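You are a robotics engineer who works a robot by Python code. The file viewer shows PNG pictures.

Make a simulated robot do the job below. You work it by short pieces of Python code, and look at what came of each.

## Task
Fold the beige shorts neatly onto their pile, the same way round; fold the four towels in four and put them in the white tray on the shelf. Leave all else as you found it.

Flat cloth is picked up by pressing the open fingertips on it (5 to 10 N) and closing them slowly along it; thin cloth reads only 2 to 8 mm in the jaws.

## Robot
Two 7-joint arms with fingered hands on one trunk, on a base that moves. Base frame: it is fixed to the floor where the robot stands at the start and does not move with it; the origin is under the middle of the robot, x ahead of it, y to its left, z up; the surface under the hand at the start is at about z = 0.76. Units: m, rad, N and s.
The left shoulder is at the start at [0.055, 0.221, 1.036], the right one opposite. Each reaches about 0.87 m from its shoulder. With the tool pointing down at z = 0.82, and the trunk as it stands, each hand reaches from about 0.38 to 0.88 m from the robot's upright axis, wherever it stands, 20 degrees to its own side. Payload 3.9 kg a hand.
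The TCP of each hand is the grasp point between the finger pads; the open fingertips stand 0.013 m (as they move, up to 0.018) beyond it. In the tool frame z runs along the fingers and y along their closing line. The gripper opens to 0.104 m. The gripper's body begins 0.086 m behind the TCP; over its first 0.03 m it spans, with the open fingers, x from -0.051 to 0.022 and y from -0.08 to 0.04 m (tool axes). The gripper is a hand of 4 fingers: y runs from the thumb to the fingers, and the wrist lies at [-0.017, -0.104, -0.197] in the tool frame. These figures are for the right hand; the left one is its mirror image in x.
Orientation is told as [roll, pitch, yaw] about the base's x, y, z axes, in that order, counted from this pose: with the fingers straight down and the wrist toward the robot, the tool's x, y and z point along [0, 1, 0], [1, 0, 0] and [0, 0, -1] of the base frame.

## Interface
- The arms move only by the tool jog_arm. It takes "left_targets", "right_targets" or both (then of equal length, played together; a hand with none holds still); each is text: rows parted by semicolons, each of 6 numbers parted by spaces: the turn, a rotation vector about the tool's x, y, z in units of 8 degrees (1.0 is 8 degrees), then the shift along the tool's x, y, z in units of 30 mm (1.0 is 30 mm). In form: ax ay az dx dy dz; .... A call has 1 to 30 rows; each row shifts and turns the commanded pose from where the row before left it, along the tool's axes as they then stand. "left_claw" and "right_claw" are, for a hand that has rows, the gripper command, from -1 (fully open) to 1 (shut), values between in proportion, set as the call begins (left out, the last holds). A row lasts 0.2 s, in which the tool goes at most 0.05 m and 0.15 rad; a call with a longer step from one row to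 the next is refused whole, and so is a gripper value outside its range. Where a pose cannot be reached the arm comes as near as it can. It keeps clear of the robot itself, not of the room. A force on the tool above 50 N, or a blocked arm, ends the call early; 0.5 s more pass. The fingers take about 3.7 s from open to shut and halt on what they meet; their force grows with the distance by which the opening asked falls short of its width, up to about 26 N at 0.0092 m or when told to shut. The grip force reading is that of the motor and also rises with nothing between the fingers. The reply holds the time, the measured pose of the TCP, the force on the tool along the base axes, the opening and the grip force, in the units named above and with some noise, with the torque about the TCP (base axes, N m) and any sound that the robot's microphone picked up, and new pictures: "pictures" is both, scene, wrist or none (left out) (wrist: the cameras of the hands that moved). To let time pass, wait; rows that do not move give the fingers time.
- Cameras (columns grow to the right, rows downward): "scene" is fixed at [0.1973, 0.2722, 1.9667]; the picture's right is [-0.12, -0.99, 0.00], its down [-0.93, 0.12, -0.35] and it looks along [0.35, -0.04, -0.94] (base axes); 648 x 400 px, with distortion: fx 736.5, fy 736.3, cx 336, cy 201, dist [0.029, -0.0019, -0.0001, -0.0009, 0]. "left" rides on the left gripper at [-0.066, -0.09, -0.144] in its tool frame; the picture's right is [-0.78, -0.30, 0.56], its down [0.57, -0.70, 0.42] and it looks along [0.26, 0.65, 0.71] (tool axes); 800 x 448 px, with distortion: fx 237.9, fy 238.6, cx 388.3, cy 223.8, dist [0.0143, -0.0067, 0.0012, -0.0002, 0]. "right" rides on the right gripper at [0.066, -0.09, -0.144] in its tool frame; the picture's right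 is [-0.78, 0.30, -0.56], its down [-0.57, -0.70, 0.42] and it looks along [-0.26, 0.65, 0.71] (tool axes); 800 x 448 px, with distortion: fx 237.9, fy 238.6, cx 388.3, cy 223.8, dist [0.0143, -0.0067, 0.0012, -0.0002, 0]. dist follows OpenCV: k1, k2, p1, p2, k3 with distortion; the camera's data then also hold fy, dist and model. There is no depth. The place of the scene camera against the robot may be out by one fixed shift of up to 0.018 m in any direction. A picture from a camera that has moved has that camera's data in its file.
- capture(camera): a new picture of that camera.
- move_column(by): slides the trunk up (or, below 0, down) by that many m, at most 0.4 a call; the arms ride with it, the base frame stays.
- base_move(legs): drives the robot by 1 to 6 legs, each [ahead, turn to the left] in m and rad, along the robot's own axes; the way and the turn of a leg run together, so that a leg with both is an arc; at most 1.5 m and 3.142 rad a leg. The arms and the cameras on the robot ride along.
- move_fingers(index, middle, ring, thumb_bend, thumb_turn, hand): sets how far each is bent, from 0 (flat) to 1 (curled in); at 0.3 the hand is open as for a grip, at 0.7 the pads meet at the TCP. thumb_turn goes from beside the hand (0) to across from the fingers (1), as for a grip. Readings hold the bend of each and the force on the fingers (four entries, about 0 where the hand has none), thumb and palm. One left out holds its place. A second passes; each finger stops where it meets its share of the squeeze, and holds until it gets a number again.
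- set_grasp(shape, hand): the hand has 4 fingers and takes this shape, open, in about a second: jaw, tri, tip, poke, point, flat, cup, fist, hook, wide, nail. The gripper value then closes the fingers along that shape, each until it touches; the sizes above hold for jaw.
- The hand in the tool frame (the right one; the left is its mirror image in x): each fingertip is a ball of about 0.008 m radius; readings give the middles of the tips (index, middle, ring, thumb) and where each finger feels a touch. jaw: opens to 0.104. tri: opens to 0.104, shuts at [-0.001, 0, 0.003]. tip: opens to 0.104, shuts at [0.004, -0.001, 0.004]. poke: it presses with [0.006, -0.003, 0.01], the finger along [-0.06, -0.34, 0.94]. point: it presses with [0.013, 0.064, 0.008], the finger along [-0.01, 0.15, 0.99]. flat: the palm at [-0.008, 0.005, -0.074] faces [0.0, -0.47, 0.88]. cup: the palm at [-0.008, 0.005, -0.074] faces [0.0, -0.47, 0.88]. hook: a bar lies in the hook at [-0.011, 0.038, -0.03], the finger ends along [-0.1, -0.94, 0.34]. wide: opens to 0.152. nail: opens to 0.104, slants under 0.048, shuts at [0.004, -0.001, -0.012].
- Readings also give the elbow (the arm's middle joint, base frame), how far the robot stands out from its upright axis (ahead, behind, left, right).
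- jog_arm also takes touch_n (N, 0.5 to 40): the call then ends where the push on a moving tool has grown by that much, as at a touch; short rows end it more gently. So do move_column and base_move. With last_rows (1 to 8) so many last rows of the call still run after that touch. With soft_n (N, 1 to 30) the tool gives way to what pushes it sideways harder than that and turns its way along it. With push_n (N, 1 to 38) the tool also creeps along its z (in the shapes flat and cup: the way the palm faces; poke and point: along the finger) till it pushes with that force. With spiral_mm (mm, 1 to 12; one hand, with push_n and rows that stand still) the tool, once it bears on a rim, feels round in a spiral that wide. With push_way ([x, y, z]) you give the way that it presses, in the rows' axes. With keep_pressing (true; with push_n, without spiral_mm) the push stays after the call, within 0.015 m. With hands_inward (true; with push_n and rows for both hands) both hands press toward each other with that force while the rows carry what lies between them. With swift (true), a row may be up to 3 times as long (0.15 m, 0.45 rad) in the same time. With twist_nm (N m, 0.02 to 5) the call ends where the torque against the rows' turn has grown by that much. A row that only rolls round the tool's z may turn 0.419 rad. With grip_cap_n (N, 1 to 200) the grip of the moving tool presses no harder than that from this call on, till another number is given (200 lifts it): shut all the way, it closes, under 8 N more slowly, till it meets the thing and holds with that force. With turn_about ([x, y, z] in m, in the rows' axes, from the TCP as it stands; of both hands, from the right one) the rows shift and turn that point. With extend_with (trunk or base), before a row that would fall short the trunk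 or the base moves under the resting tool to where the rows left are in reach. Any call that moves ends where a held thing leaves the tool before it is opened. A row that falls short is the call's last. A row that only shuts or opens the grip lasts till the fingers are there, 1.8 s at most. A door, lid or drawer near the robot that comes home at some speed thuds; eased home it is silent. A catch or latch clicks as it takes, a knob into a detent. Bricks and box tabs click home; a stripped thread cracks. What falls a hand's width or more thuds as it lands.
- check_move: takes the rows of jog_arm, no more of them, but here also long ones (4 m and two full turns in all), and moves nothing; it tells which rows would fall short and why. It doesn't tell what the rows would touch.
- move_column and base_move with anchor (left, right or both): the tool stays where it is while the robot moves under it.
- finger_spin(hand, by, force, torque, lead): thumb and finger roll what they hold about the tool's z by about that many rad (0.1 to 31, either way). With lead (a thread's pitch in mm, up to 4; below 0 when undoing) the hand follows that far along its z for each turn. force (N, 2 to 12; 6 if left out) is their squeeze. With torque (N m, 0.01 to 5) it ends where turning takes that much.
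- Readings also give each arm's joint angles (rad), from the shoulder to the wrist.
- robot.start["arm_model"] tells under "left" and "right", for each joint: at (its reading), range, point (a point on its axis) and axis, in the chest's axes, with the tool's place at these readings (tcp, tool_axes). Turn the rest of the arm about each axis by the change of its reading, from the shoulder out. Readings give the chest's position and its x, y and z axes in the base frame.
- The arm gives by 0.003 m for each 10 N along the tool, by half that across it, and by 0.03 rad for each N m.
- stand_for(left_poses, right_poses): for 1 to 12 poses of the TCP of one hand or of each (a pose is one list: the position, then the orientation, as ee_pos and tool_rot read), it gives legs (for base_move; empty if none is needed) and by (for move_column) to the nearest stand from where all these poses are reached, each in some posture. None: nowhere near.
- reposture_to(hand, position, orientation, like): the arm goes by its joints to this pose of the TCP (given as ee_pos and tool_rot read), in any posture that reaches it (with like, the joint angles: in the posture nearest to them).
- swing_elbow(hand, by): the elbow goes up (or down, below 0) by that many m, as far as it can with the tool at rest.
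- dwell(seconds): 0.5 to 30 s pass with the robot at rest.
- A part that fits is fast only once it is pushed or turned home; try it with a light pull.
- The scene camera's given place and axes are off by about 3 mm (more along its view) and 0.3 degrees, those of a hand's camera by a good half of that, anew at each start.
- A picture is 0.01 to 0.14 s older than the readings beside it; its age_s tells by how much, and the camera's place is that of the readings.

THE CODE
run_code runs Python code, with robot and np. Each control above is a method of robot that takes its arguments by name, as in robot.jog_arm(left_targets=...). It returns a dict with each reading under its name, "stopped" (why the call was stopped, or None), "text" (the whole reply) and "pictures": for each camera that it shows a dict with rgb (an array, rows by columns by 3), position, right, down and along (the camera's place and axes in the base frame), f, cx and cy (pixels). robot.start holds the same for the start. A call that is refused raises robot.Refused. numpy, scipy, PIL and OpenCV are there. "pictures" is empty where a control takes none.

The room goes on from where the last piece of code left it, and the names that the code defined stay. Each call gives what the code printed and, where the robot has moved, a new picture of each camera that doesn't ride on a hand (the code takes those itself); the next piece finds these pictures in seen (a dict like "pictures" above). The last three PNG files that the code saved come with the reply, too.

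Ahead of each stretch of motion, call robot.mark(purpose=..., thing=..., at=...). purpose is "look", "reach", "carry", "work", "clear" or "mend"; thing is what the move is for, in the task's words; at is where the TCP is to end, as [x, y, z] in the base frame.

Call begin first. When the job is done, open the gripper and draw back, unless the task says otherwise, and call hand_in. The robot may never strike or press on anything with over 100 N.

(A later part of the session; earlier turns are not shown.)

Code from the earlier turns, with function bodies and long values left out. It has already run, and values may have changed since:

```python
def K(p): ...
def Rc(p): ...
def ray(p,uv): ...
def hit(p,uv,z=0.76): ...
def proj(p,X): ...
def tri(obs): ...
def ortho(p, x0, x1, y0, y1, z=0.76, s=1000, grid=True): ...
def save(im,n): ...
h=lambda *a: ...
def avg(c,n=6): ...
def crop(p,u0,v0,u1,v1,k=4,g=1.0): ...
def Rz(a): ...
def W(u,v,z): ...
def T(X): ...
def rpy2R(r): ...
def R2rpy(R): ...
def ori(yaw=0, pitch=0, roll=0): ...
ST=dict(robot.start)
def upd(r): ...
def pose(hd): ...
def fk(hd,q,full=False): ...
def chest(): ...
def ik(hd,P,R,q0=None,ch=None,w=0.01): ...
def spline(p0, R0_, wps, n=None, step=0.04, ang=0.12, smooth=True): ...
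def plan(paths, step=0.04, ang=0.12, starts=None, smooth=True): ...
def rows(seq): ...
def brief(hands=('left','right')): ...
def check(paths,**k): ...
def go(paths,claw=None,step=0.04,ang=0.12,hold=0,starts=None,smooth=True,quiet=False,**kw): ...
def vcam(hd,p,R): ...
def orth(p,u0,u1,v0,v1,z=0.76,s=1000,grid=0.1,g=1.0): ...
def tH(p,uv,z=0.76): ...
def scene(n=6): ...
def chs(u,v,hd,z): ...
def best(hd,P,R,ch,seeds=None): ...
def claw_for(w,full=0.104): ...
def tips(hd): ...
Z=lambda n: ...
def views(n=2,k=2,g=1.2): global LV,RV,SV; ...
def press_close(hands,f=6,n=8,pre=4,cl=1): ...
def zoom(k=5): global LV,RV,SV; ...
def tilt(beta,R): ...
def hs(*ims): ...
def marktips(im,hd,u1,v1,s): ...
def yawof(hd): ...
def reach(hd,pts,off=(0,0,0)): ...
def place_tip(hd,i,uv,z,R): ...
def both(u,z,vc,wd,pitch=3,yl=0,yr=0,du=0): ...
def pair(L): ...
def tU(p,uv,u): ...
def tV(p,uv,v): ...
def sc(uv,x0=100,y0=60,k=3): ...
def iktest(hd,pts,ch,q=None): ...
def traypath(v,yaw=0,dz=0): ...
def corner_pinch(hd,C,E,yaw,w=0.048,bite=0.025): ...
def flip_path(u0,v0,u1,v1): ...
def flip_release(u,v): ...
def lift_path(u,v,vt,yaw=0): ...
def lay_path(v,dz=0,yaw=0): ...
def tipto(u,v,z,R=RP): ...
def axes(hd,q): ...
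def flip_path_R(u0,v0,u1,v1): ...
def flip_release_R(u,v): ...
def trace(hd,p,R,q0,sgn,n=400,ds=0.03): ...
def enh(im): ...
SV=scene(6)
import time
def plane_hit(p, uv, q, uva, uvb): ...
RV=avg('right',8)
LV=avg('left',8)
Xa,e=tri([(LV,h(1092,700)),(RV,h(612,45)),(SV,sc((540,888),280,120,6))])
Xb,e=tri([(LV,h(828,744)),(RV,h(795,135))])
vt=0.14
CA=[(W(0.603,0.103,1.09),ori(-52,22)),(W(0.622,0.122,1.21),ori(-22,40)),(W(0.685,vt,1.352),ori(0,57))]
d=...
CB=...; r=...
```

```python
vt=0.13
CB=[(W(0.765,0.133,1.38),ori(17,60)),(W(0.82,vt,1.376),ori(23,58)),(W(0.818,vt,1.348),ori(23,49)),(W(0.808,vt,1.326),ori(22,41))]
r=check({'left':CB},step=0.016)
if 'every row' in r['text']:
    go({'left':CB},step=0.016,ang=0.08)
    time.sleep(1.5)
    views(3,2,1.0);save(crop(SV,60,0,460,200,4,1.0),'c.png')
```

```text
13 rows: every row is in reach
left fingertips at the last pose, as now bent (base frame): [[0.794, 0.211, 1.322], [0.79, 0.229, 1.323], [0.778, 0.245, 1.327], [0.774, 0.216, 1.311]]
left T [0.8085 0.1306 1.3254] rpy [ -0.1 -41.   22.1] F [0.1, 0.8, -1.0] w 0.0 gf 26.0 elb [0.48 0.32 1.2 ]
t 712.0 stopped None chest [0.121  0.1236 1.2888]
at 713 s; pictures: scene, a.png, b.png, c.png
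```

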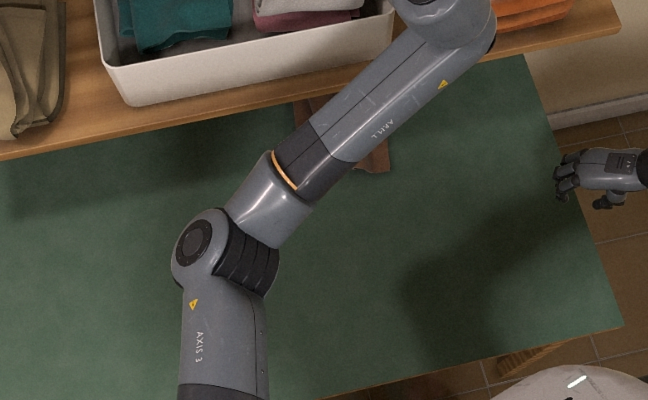

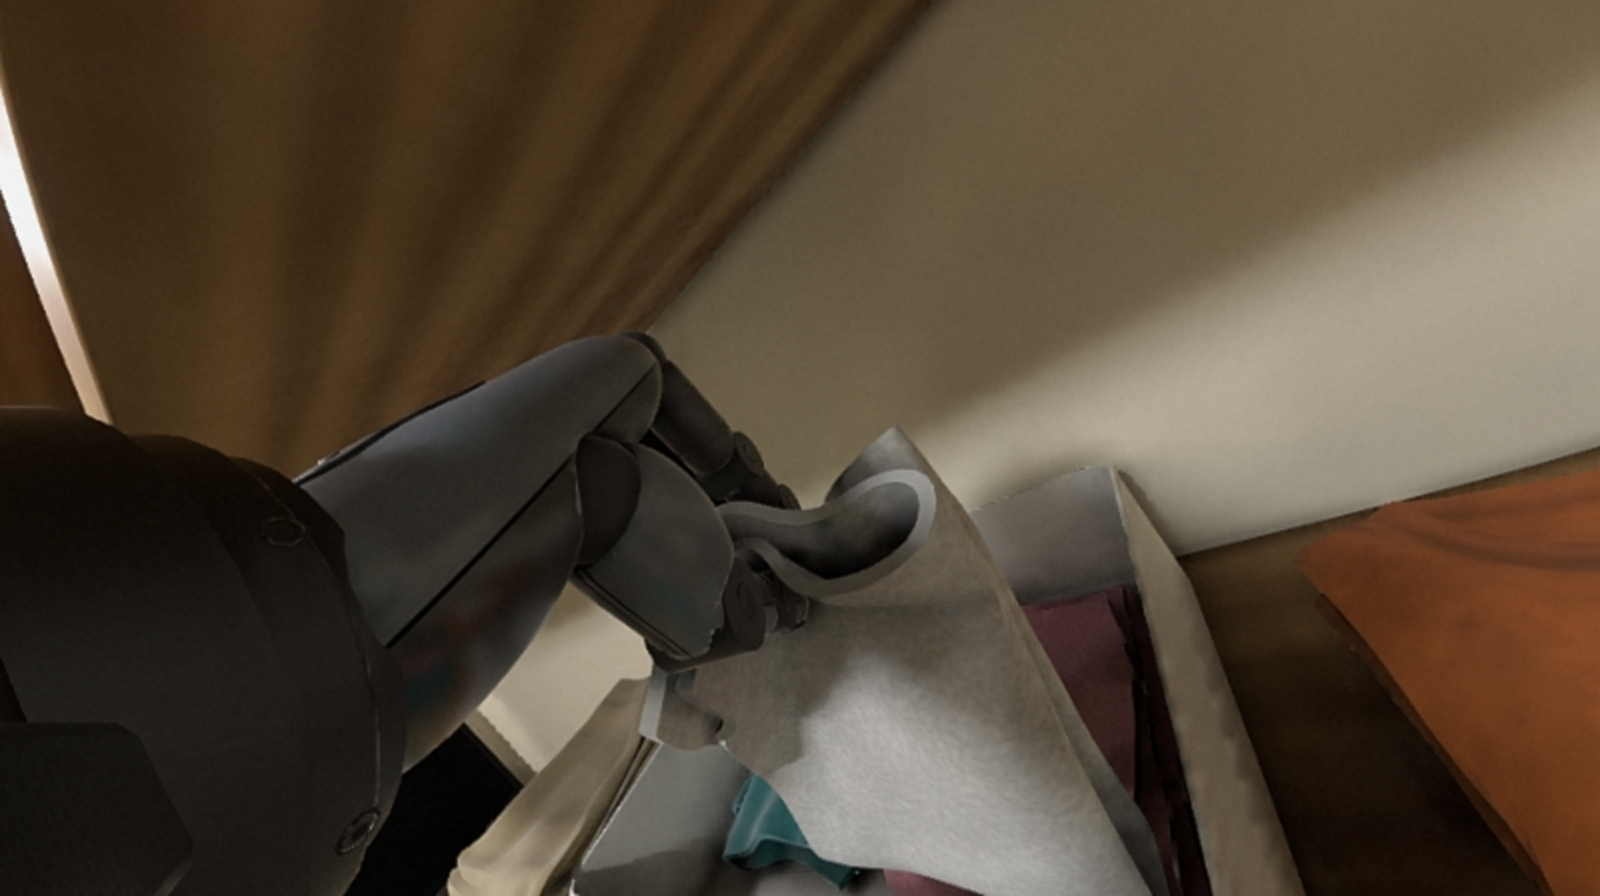

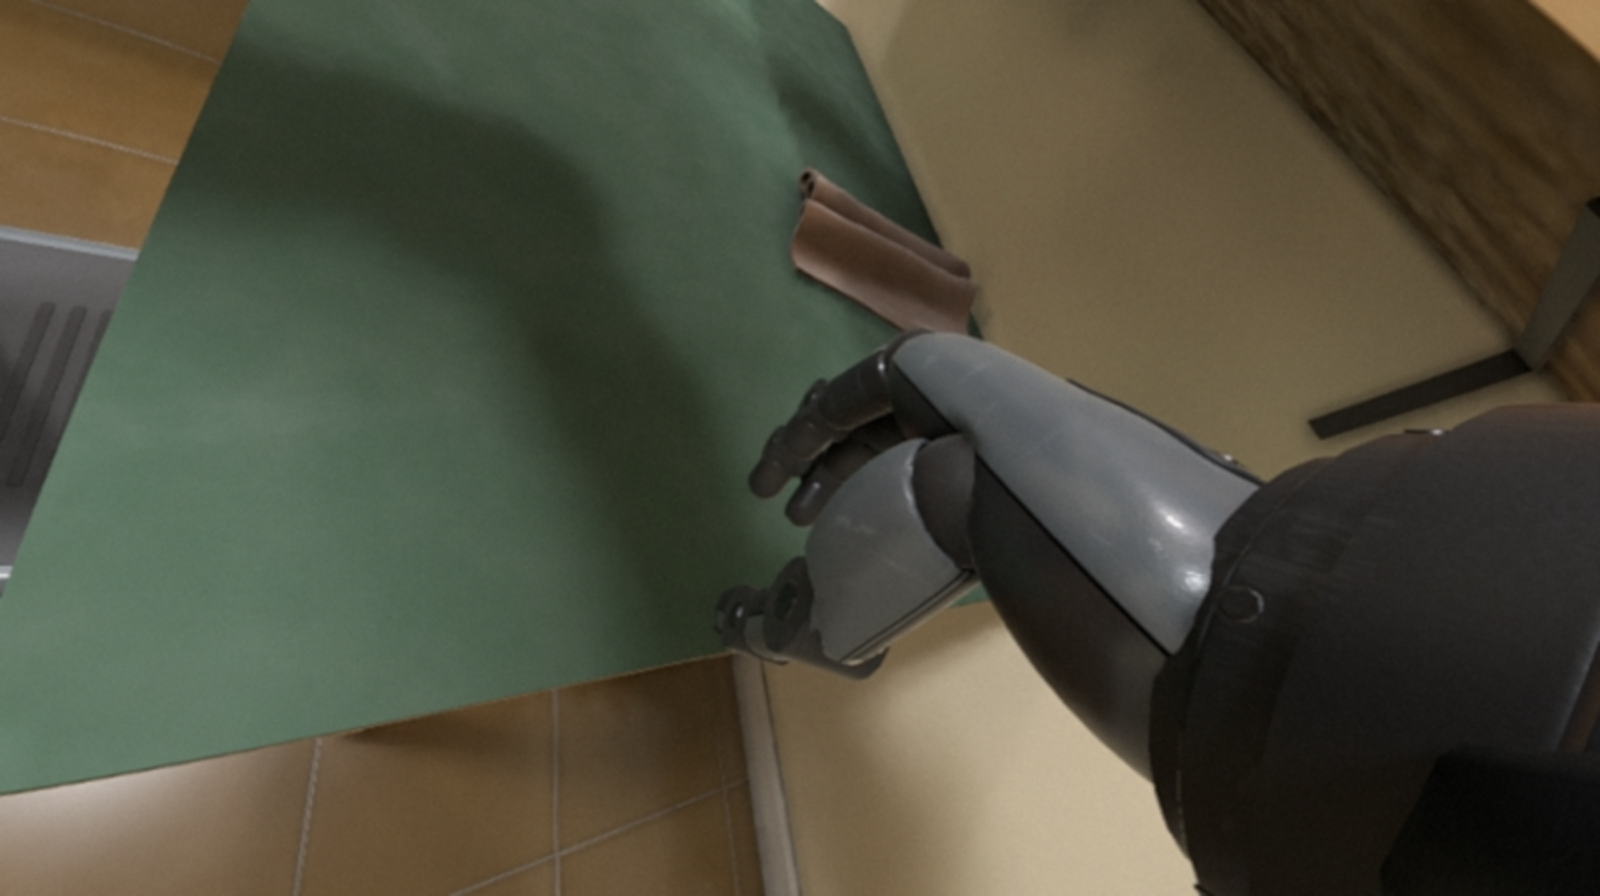

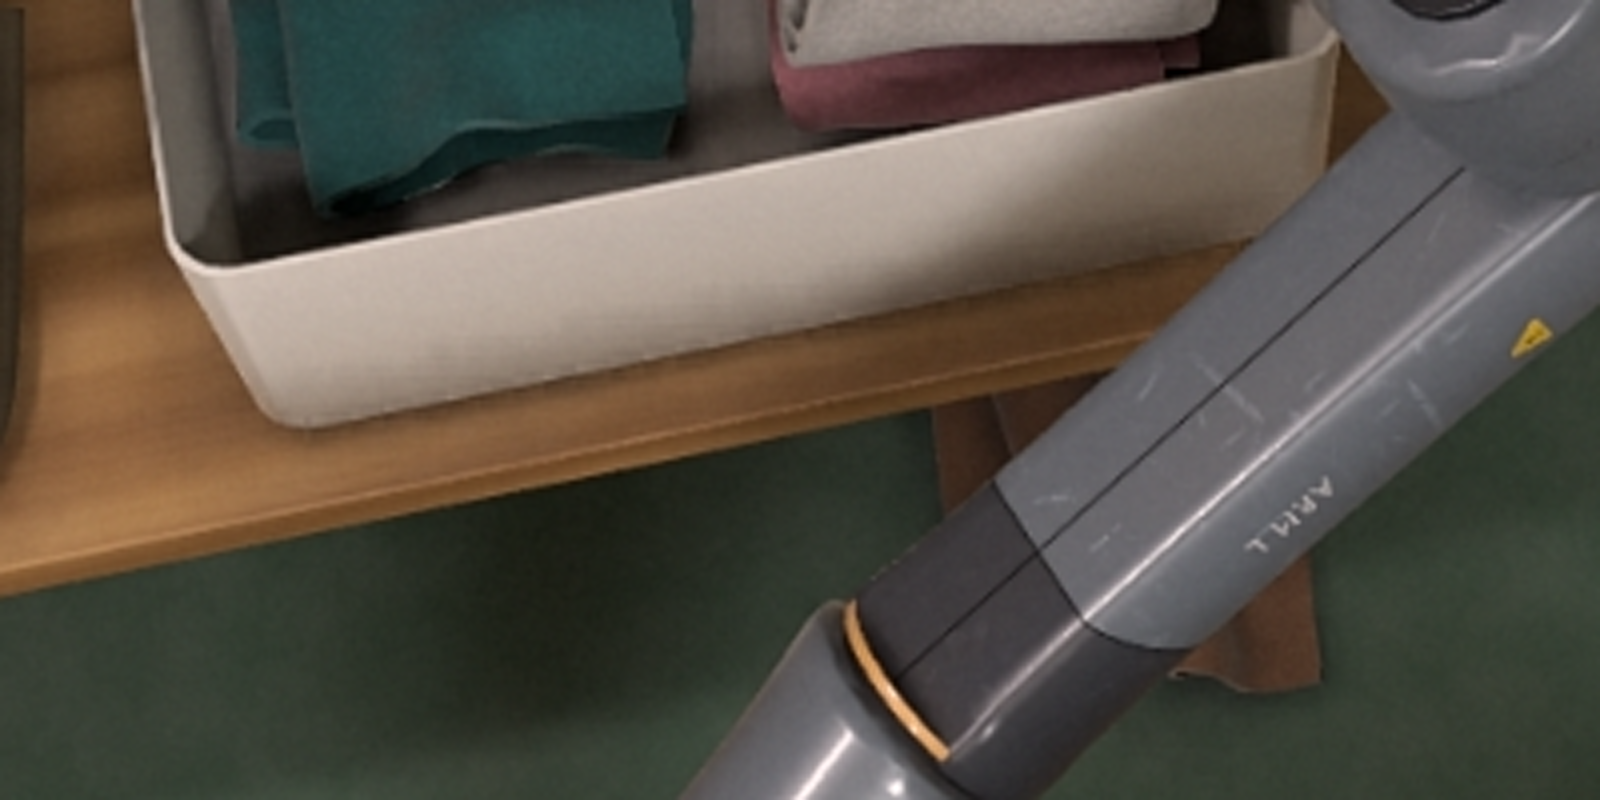

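```python
for z in (1.145,1.16):
    print(tH(SV,sc((788,62),60,0,4),z),tH(SV,sc((1212,28),60,0,4),z))
print('pink',tH(SV,sc((790,125),60,0,4),1.112),tH(SV,sc((1197,66),60,0,4),1.112))
X,e=tri([(SV,sc((790,62),60,0,4)),(LV,h(822,857))]);print(T(X),e)
LY=[(W(0.80,0.131,1.305),ori(24,36)),(W(0.805,0.133,1.285),ori(22,31)),(W(0.845,0.14,1.262),ori(15,27)),(W(0.895,0.148,1.224),ori(9,23)),(W(0.933,0.154,1.186),ori(4,21)),(W(0.956,0.157,1.16),ori(1,20))]
r=check({'left':LY},step=0.016)
```

```text
[0.8195 0.2239 1.145 ] [0.8003 0.0853 1.145 ]
[0.809  0.2245 1.16  ] [0.7901 0.0883 1.16  ]
pink [0.818 0.227 1.112] [0.809  0.0872 1.112 ]
[0.7917 0.2243 1.1793] [0.002972374812171098, 0.002972374812171242]
16 rows: every row is in reach
left fingertips at the last pose, as now bent (base frame): [[0.933, 0.252, 1.157], [0.935, 0.271, 1.156], [0.932, 0.289, 1.16], [0.913, 0.265, 1.151]]
at 713 s; pictures: scene
```

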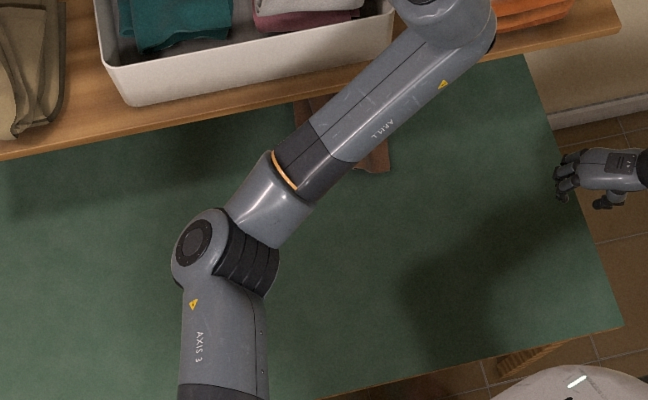

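```python
LY=[(W(0.811,0.131,1.305),ori(25,36)),(W(0.817,0.133,1.286),ori(23,31)),(W(0.852,0.14,1.262),ori(16,27)),(W(0.899,0.148,1.224),ori(9,23)),(W(0.936,0.154,1.187),ori(4,21)),(W(0.958,0.157,1.162),ori(1,20))]
r=check({'left':LY},step=0.016)
if 'every row' in r['text']:
    robot.mark(purpose='carry',thing='white towel',at=W(0.958,0.157,1.162).tolist())
    go({'left':LY},step=0.016,ang=0.08)
    views(3,2,1.2);save(crop(SV,60,0,460,200,4,1.0),'c.png')
```

```text
15 rows: every row is in reach
left fingertips at the last pose, as now bent (base frame): [[0.935, 0.252, 1.159], [0.937, 0.271, 1.158], [0.933, 0.289, 1.162], [0.915, 0.265, 1.153]]
left T [0.9583 0.1565 1.162 ] rpy [  0.  -19.8   1.1] F [0.1, 0.6, -0.6] w 0.0 gf 26.2 elb [0.49 0.32 1.23]
t 716.5 stopped None chest [0.1213 0.1231 1.289 ]
at 717 s; pictures: scene, a.png, b.png, c.png
```

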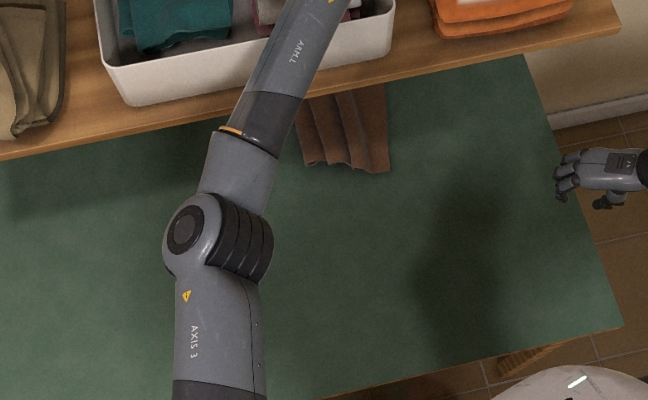

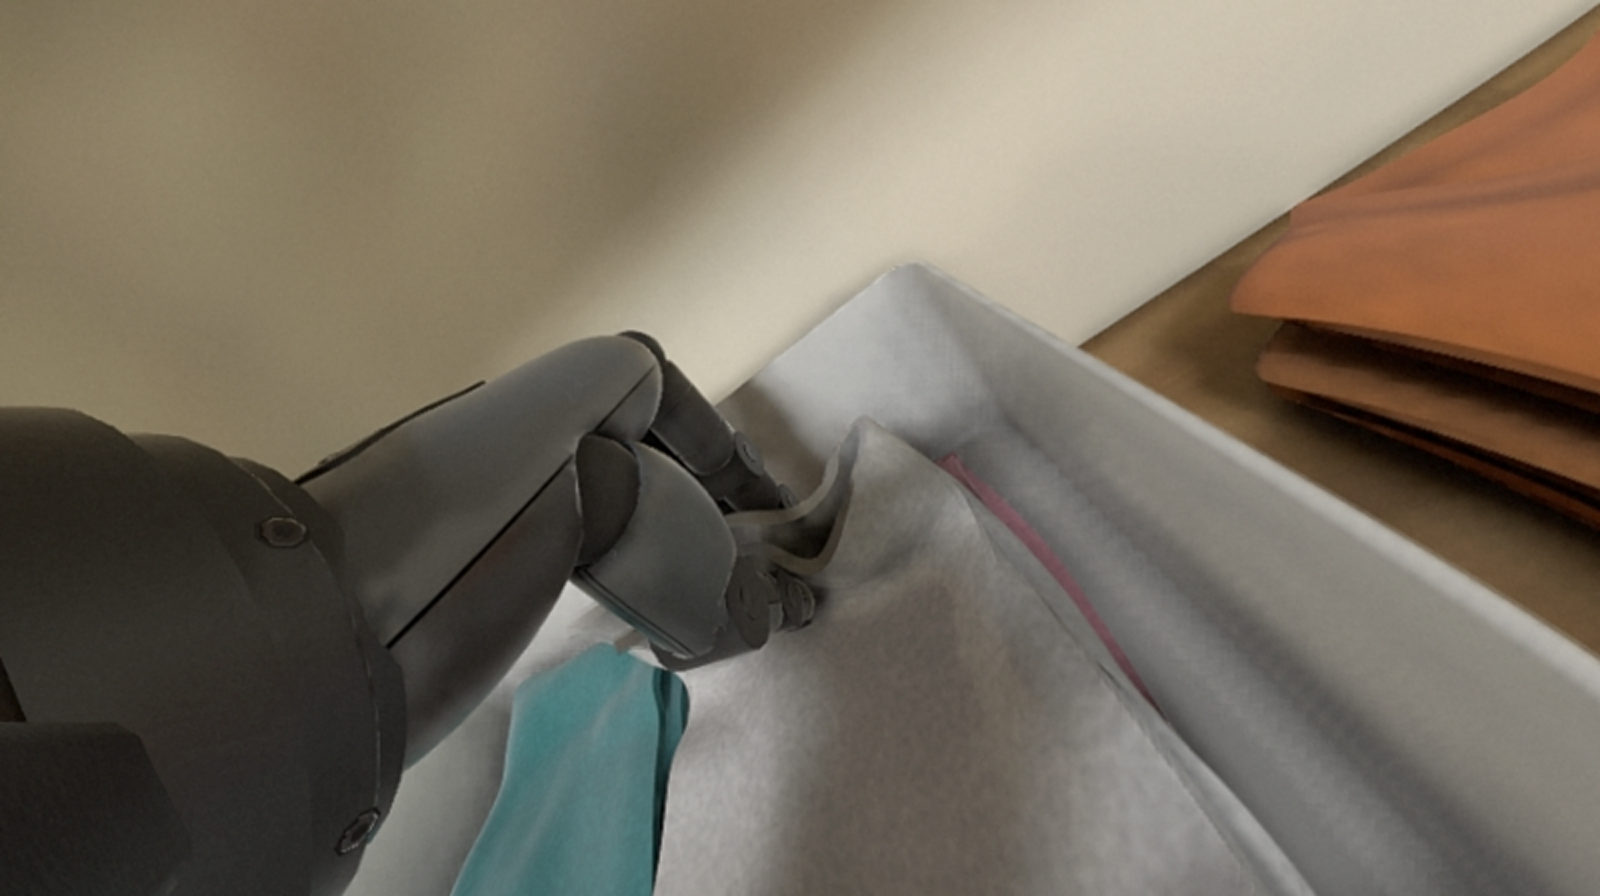

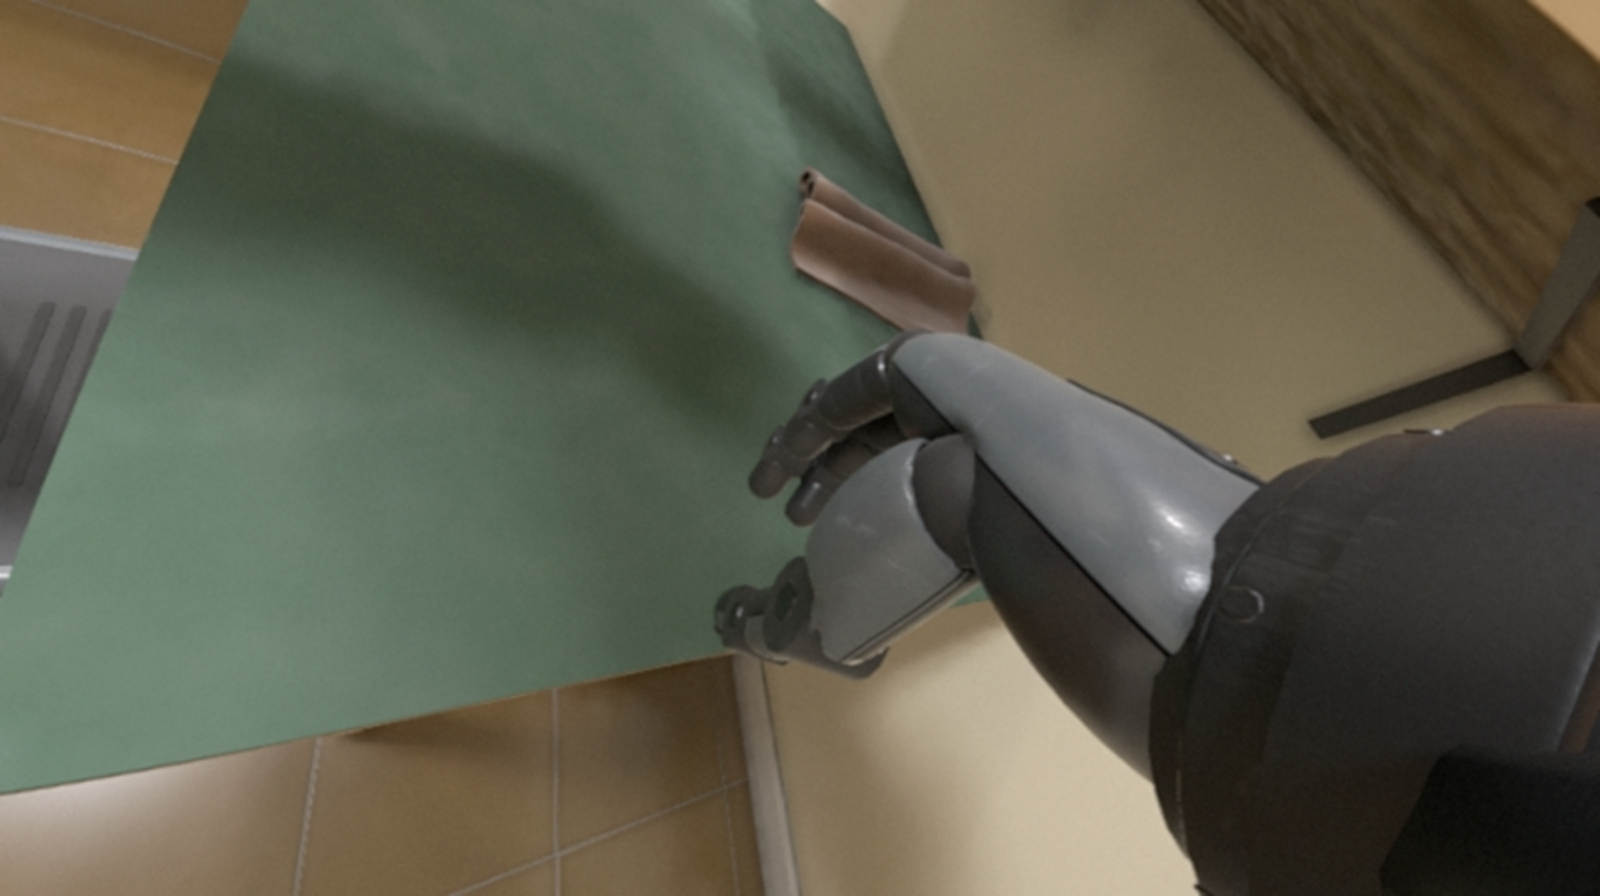

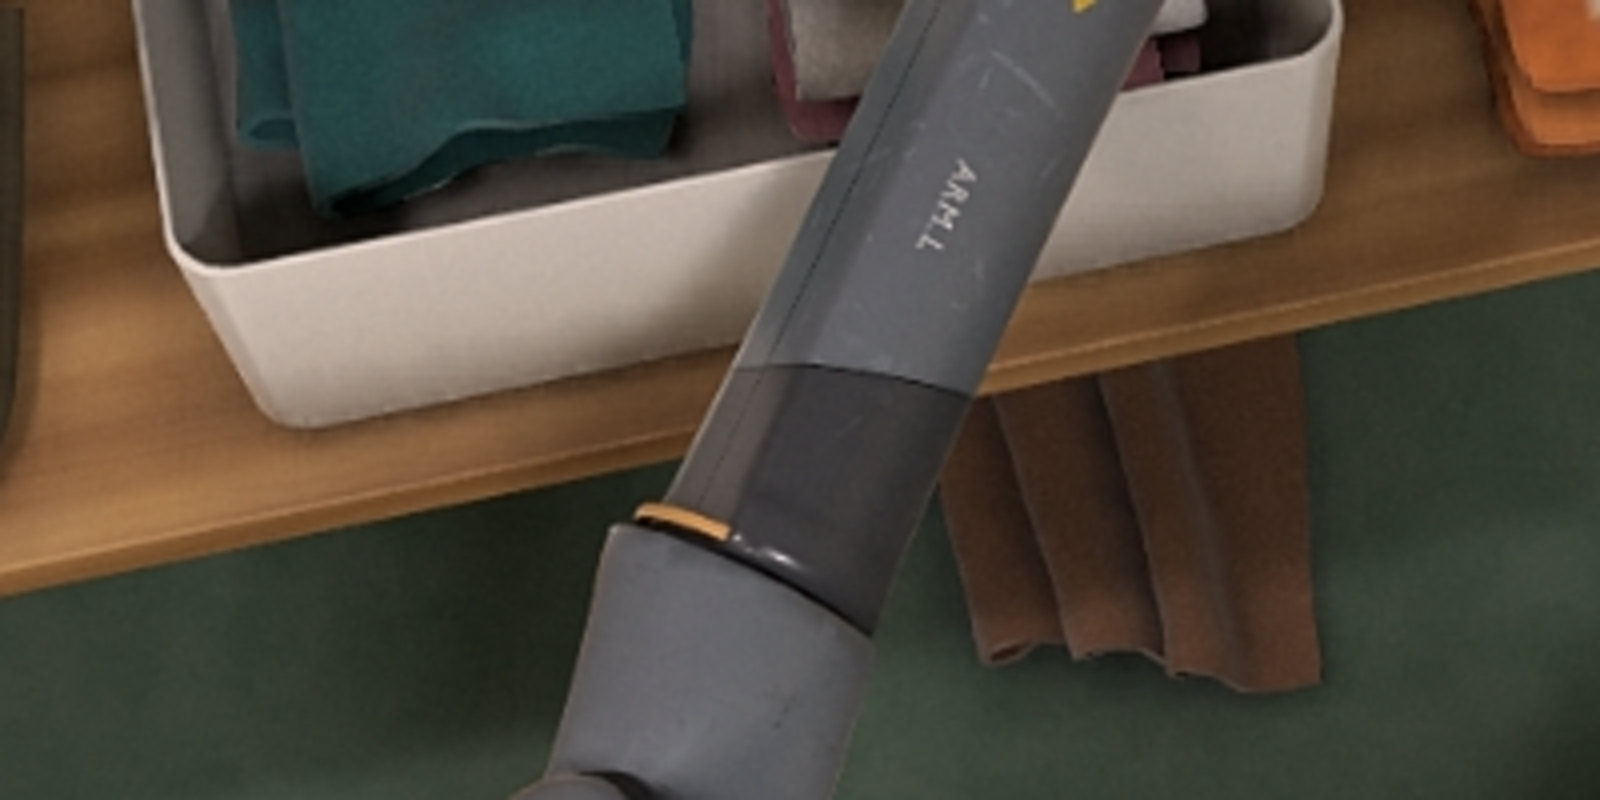

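```python
vt=0.157
robot.mark(purpose='clear',thing='white towel',at=W(0.87,vt,1.27).tolist())
go({'left':[(W(0.960,vt,1.154),ori(0,15))]},step=0.008,quiet=True)
go({'left':[(W(0.971,vt,1.154),ori(0,13))]},step=0.002,claw={'left':claw_for(0.04)})
go({'left':[(W(0.973,vt,1.160),ori(0,15))]},step=0.003,claw={'left':claw_for(0.054)})
LV=avg('left',3);save(crop(LV,200,100,700,448,3,1.2),'a.png')
```

```text
left T [0.9705 0.1573 1.1528] rpy [  0.3 -13.2  -0.2] F [0.0, 0.7, -0.3] w 0.0336 gf 1.7 elb [0.48 0.25 1.3 ]
t 720.0 stopped None chest [0.1211 0.1238 1.2903]
left T [0.9731 0.1571 1.1608] rpy [ -0.  -14.6  -0.1] F [-1.4, 0.5, -1.0] w 0.0551 gf 0.1 elb [0.49 0.28 1.29]
t 721.1 stopped None chest [0.1212 0.1234 1.2889]
at 721 s; pictures: scene, a.png
```

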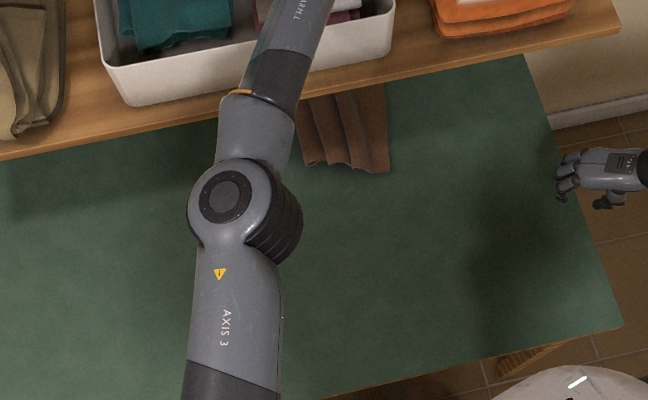

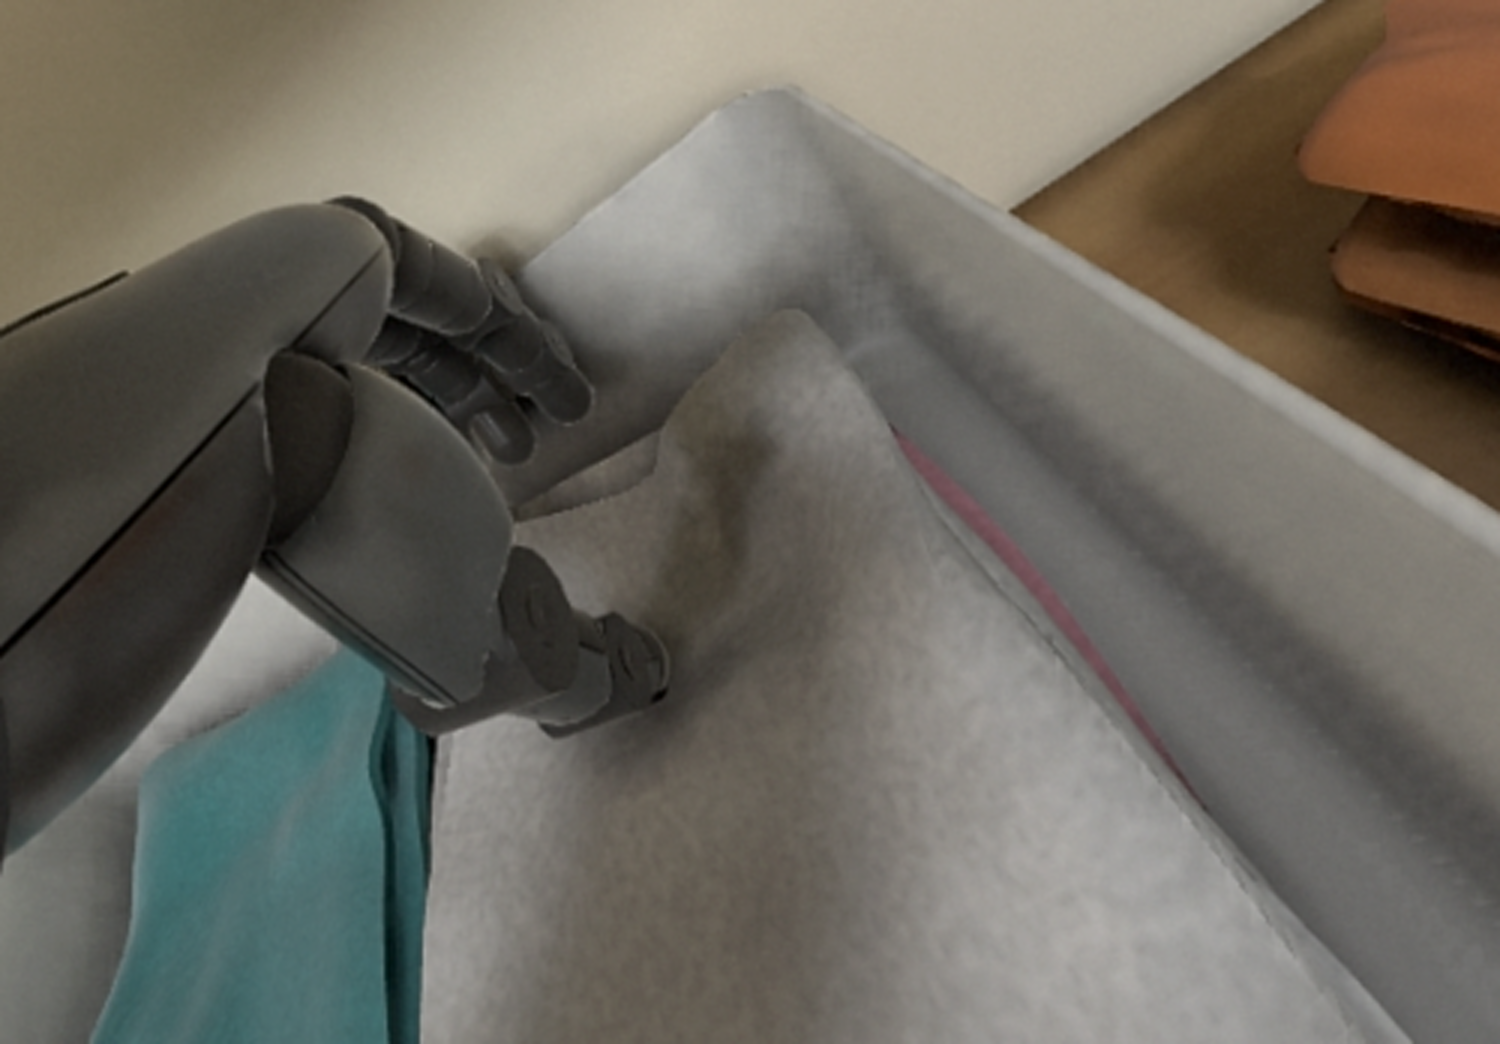

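```python
go({'left':[(W(0.965,vt,1.19),ori(0,18)),(W(0.935,vt+0.005,1.235),ori(0,22)),(W(0.87,0.18,1.265),ori(0,24))]},step=0.022)
views(3,2,1.2);save(crop(SV,60,0,460,200,4,1.0),'c.png')
```

```text
left T [0.8701 0.1805 1.2645] rpy [ -0.2 -24.2   0.2] F [0.3, 0.7, -0.5] w 0.0539 gf 0.0 elb [0.48 0.43 1.25]
t 723.4 stopped None chest [0.1217 0.1233 1.289 ]
at 723 s; pictures: scene, a.png, b.png, c.png
```

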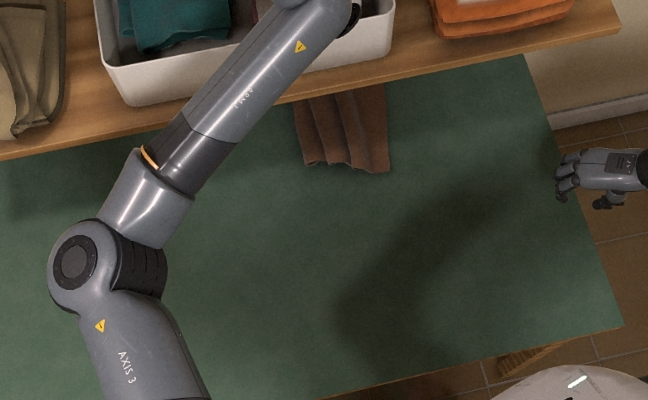

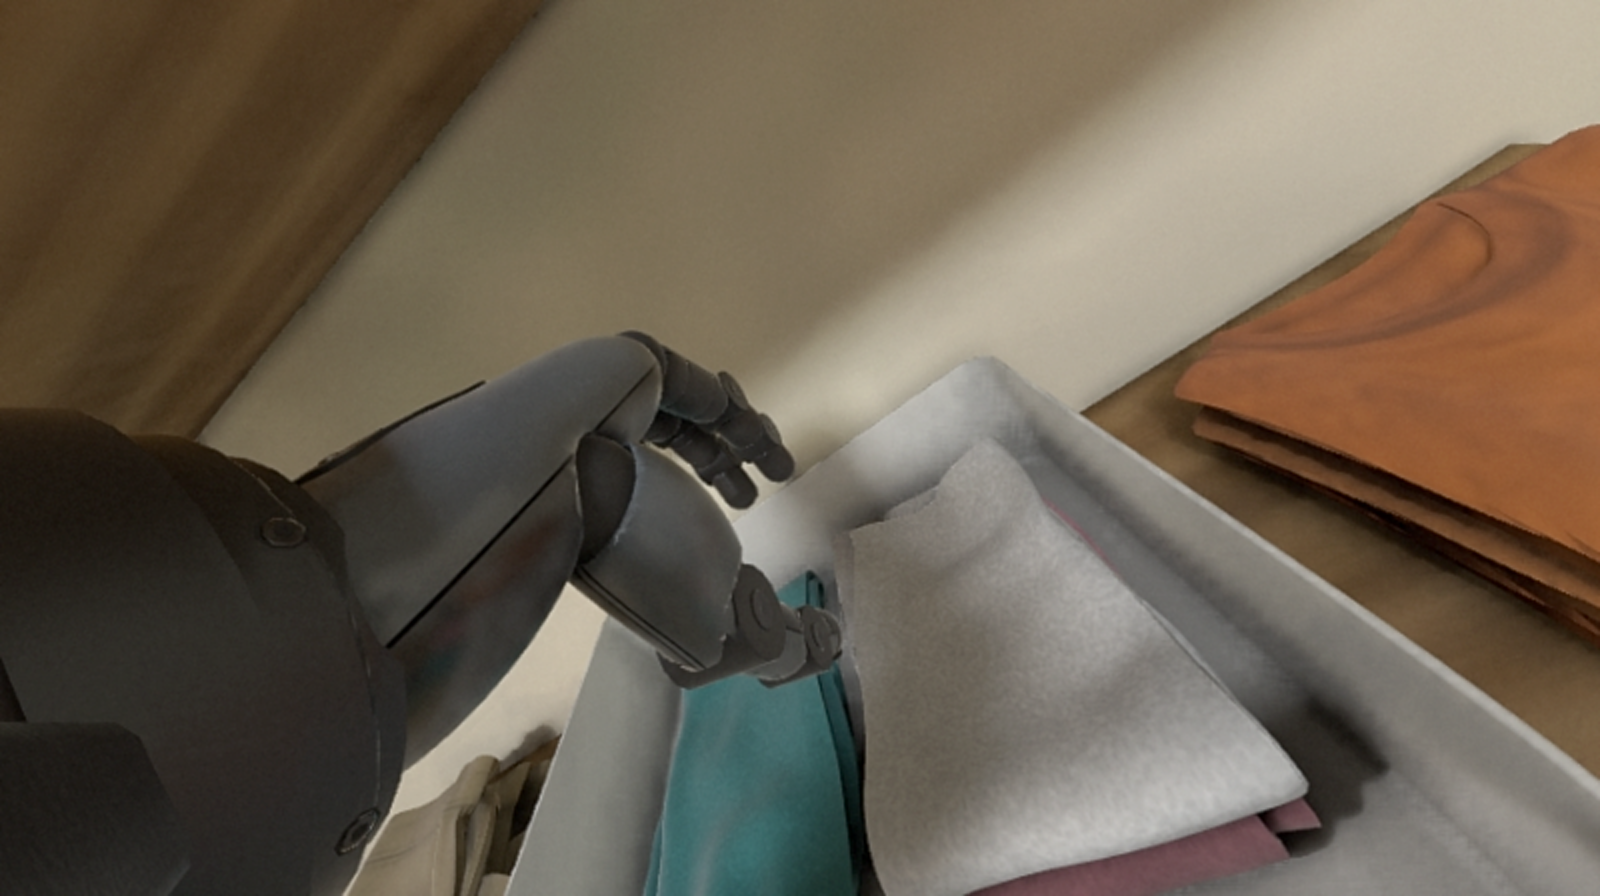

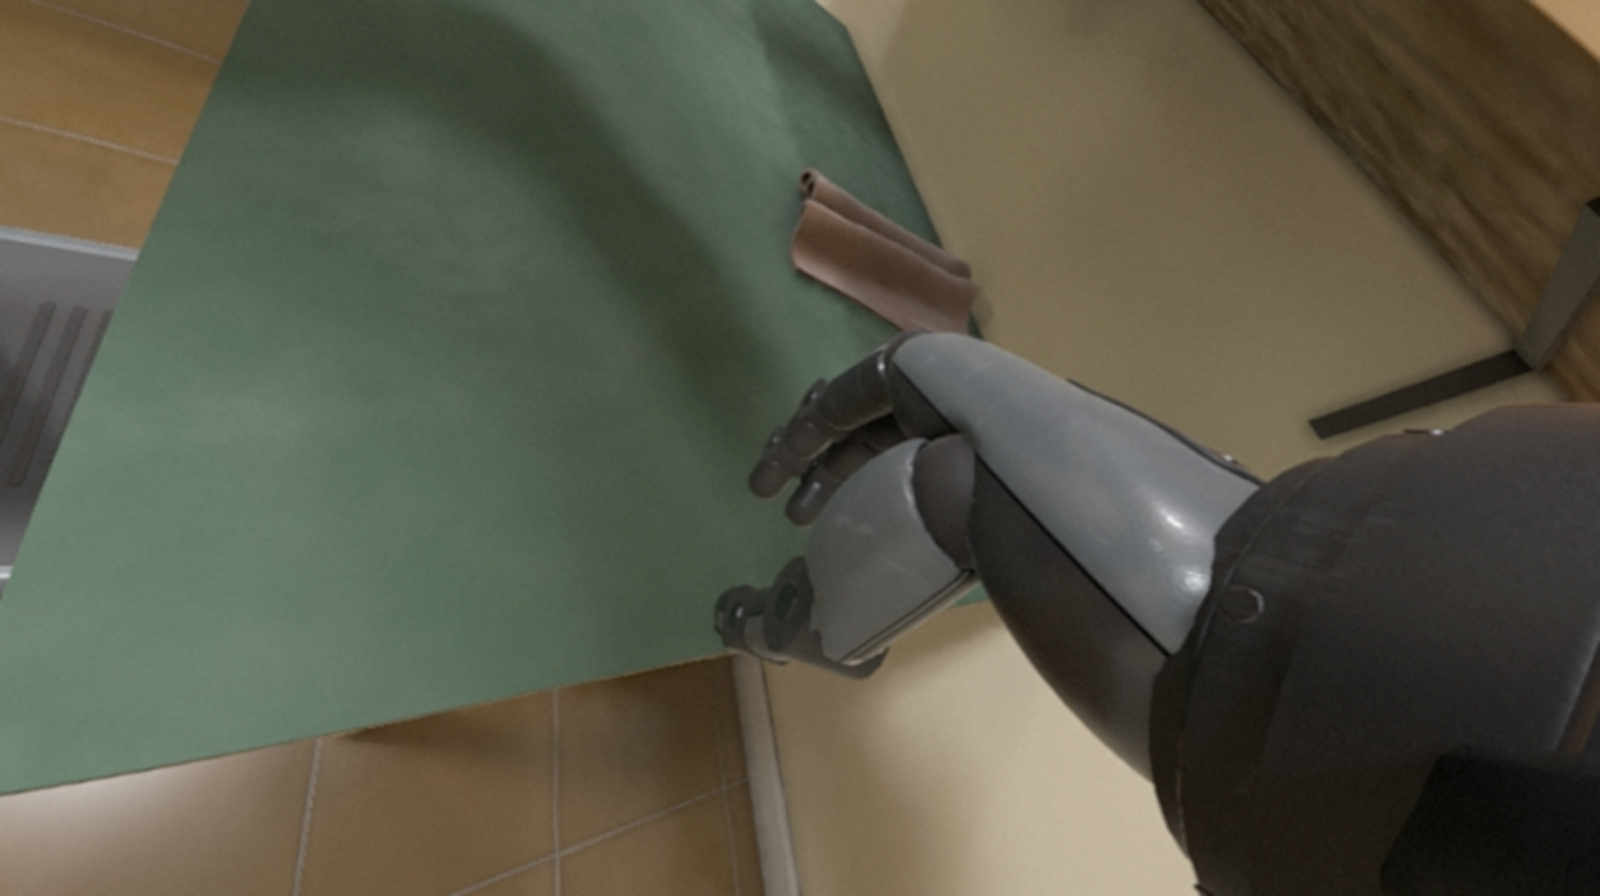

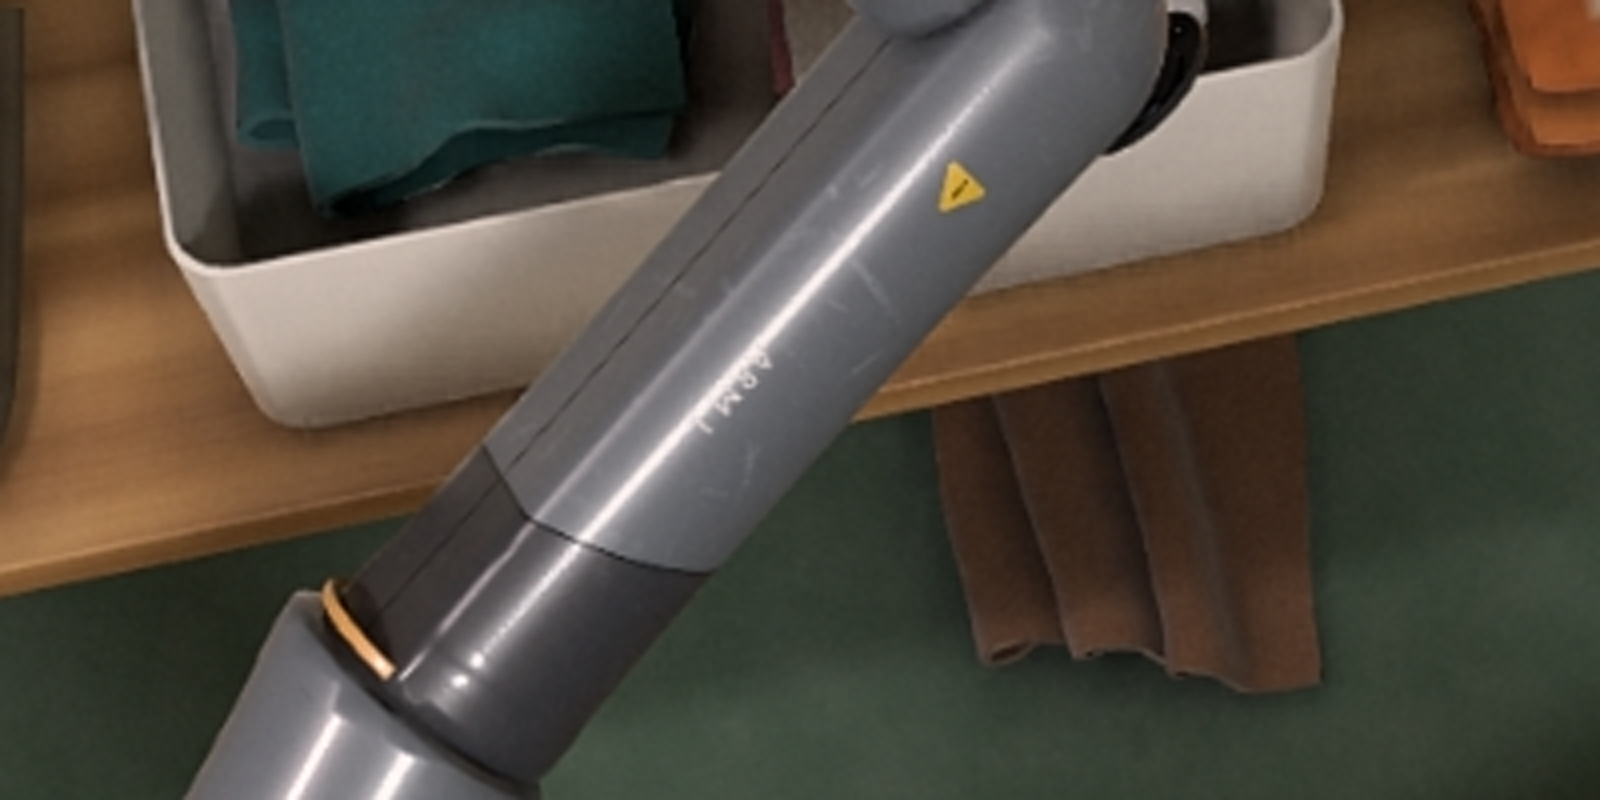

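```python
print(ST['right_joint angles'])
C1=tH(SV,sc((1320,682),60,0,4),0.763);print('C1',C1,tH(SV,sc((1245,692),60,0,4),0.763),tH(SV,sc((1298,340),60,0,4),0.763))
RR=[((0.62,-0.12,0.84),ori(25,2)),((0.72,0.04,0.815),ori(-8,3)),((0.738,0.06,0.775),ori(-10,3)),((0.72,0.0,0.81),ori(-12,3)),((0.63,-0.14,0.825),ori(-20,3)),((0.54,-0.23,0.82),ori(-28,3)),((0.55,-0.20,0.82),ori(-28,3)),((0.58,-0.1,0.88),ori(-15,3)),((0.61,-0.02,0.98),ori(-10,8)),((0.642,0.0,1.052),ori(-10,16)),((0.59,0,0.985),ori(-7,5)),((0.498,0,0.882),ori(-5,-9)),((0.61,0,0.80),ori(-3,-17))]
r=robot.check_move(right_targets=';'.join(rows([pose('right')]+[(W(*p),R) for p,R in RR])));print(r['text'])
dense=plan({'right':[(W(*p),R) for p,R in RR]},step=0.04)['right']
iktest('right',[(T(p),R) for p,R in dense[::2]],chest())
```

```text
[0.421, 1.62, -1.089, 1.936, 2.075, -0.389, -1.014]
C1 [0.7162 0.0437 0.763 ] [0.7192 0.0772 0.763 ] [0.885  0.0095 0.763 ]
every row is in reach
right fingertips at the last pose, as now bent (base frame): [[0.629, 0.077, 0.789], [0.629, 0.057, 0.789], [0.632, 0.036, 0.793], [0.579, 0.065, 0.805]]
   [ 0.556 -0.23   0.849] err 0.0 0.0 q [ 0.42  1.62 -1.09  1.94  2.07 -0.39 -1.01] elb [ 0.26 -0.38  1.29] wr [ 0.51 -0.32  1.05]
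   [ 0.577 -0.192  0.847] err 0.0 0.001 q [ 0.19  1.51 -0.9   2.02  1.27 -0.31 -0.17] elb [ 0.25 -0.38  1.25] wr [ 0.51 -0.28  1.04]
   [ 0.602 -0.15   0.843] err 0.0 0.0 q [ 0.01  1.23 -0.68  2.    0.73 -0.52  0.29] elb [ 0.23 -0.36  1.17] wr [ 0.52 -0.22  1.04]
   [ 0.631 -0.102  0.838] err 0.0 0.0 q [ 0.03  0.95 -0.65  1.95  0.4  -0.73  0.55] elb [ 0.23 -0.32  1.11] wr [ 0.53 -0.16  1.03]
   [ 0.666 -0.042  0.833] err 0.0 0.0 q [ 0.14  0.68 -0.7   1.82  0.13 -0.92  0.77] elb [ 0.26 -0.26  1.06] wr [ 0.56 -0.08  1.02]
   [0.702 0.015 0.823] err 0.0 0.0 q [ 0.27  0.43 -0.76  1.6  -0.07 -1.05  0.99] elb [ 0.3  -0.19  1.03] wr [0.59 0.   1.01]
   [0.733 0.055 0.789] err 0.0 0.0 q [ 0.39  0.25 -0.8   1.28 -0.19 -1.03  1.19] elb [ 0.33 -0.14  1.03] wr [0.62 0.06 0.98]
   [0.729 0.028 0.797] err 0.0 0.0 q [ 0.35  0.3  -0.77  1.36 -0.18 -1.06  1.18] elb [ 0.32 -0.15  1.03] wr [0.61 0.03 0.99]
   [ 0.705 -0.033  0.816] err 0.0 0.0 q [ 0.23  0.43 -0.69  1.57 -0.15 -1.11  1.14] elb [ 0.29 -0.2   1.03] wr [ 0.59 -0.02  1.01]
   [ 0.669 -0.089  0.823] err 0.0 0.0 q [ 0.08  0.54 -0.62  1.74 -0.14 -1.12  1.14] elb [ 0.25 -0.23  1.04] wr [ 0.55 -0.07  1.01]
   [ 0.628 -0.142  0.825] err 0.0 0.0 q [-0.09  0.64 -0.53  1.87 -0.14 -1.09  1.15] elb [ 0.2  -0.26  1.05] wr [ 0.52 -0.12  1.02]
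   [ 0.571 -0.201  0.822] err 0.0 0.0 q [-0.32  0.72 -0.41  1.99 -0.16 -1.02  1.19] elb [ 0.14 -0.28  1.07] wr [ 0.46 -0.17  1.01]
   [ 0.541 -0.228  0.82 ] err 0.0 0.0 q [-0.43  0.73 -0.35  2.03 -0.19 -0.99  1.23] elb [ 0.11 -0.28  1.08] wr [ 0.43 -0.19  1.01]
   [ 0.561 -0.164  0.83 ] err 0.0 0.0 q [-0.32  0.67 -0.47  2.05 -0.23 -1.09  1.2 ] elb [ 0.13 -0.27  1.06] wr [ 0.45 -0.13  1.02]
   [ 0.576 -0.111  0.871] err 0.0 0.0 q [-0.22  0.66 -0.54  2.14 -0.18 -1.21  1.1 ] elb [ 0.16 -0.26  1.05] wr [ 0.46 -0.09  1.06]
   [ 0.591 -0.064  0.915] err 0.0 0.0 q [-0.11  0.62 -0.61  2.21 -0.2  -1.34  1.06] elb [ 0.19 -0.25  1.04] wr [ 0.47 -0.05  1.1 ]
   [ 0.606 -0.026  0.967] err 0.0 0.0 q [ 0.02  0.56 -0.65  2.26 -0.2  -1.48  1.02] elb [ 0.23 -0.23  1.03] wr [ 0.48 -0.02  1.15]
   [ 0.633 -0.004  1.034] err 0.0 0.0 q [ 0.19  0.5  -0.66  2.28 -0.22 -1.6   0.99] elb [ 0.28 -0.22  1.04] wr [0.49 0.   1.2 ]
   [ 0.629 -0.     1.034] err 0.0 0.0 q [ 0.19  0.5  -0.66  2.29 -0.19 -1.61  0.97] elb [ 0.28 -0.22  1.04] wr [0.49 0.01 1.21]
   [0.579 0.    0.973] err 0.0 0.0 q [ 0.04  0.53 -0.7   2.32 -0.16 -1.57  0.97] elb [ 0.23 -0.23  1.03] wr [ 0.46 -0.    1.16]
   [ 0.524 -0.     0.923] err 0.0 0.0 q [-0.11  0.57 -0.76  2.34 -0.17 -1.52  1.  ] elb [ 0.19 -0.24  1.03] wr [ 0.43 -0.01  1.12]
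   [ 0.498 -0.     0.877] err 0.0 0.0 q [-0.16  0.58 -0.77  2.28 -0.12 -1.47  0.99] elb [ 0.17 -0.24  1.04] wr [ 0.43 -0.01  1.09]
   [ 0.53  -0.     0.836] err 0.0 0.0 q [-0.07  0.54 -0.74  2.09  0.01 -1.41  0.95] elb [ 0.2  -0.23  1.03] wr [ 0.47 -0.01  1.05]
   [0.61 0.   0.8 ] err 0.0 0.0 q [ 0.17  0.45 -0.7   1.75  0.19 -1.34  0.86] elb [ 0.27 -0.2   1.03] wr [ 0.57 -0.01  1.02]
at 723 s; pictures: scene
```

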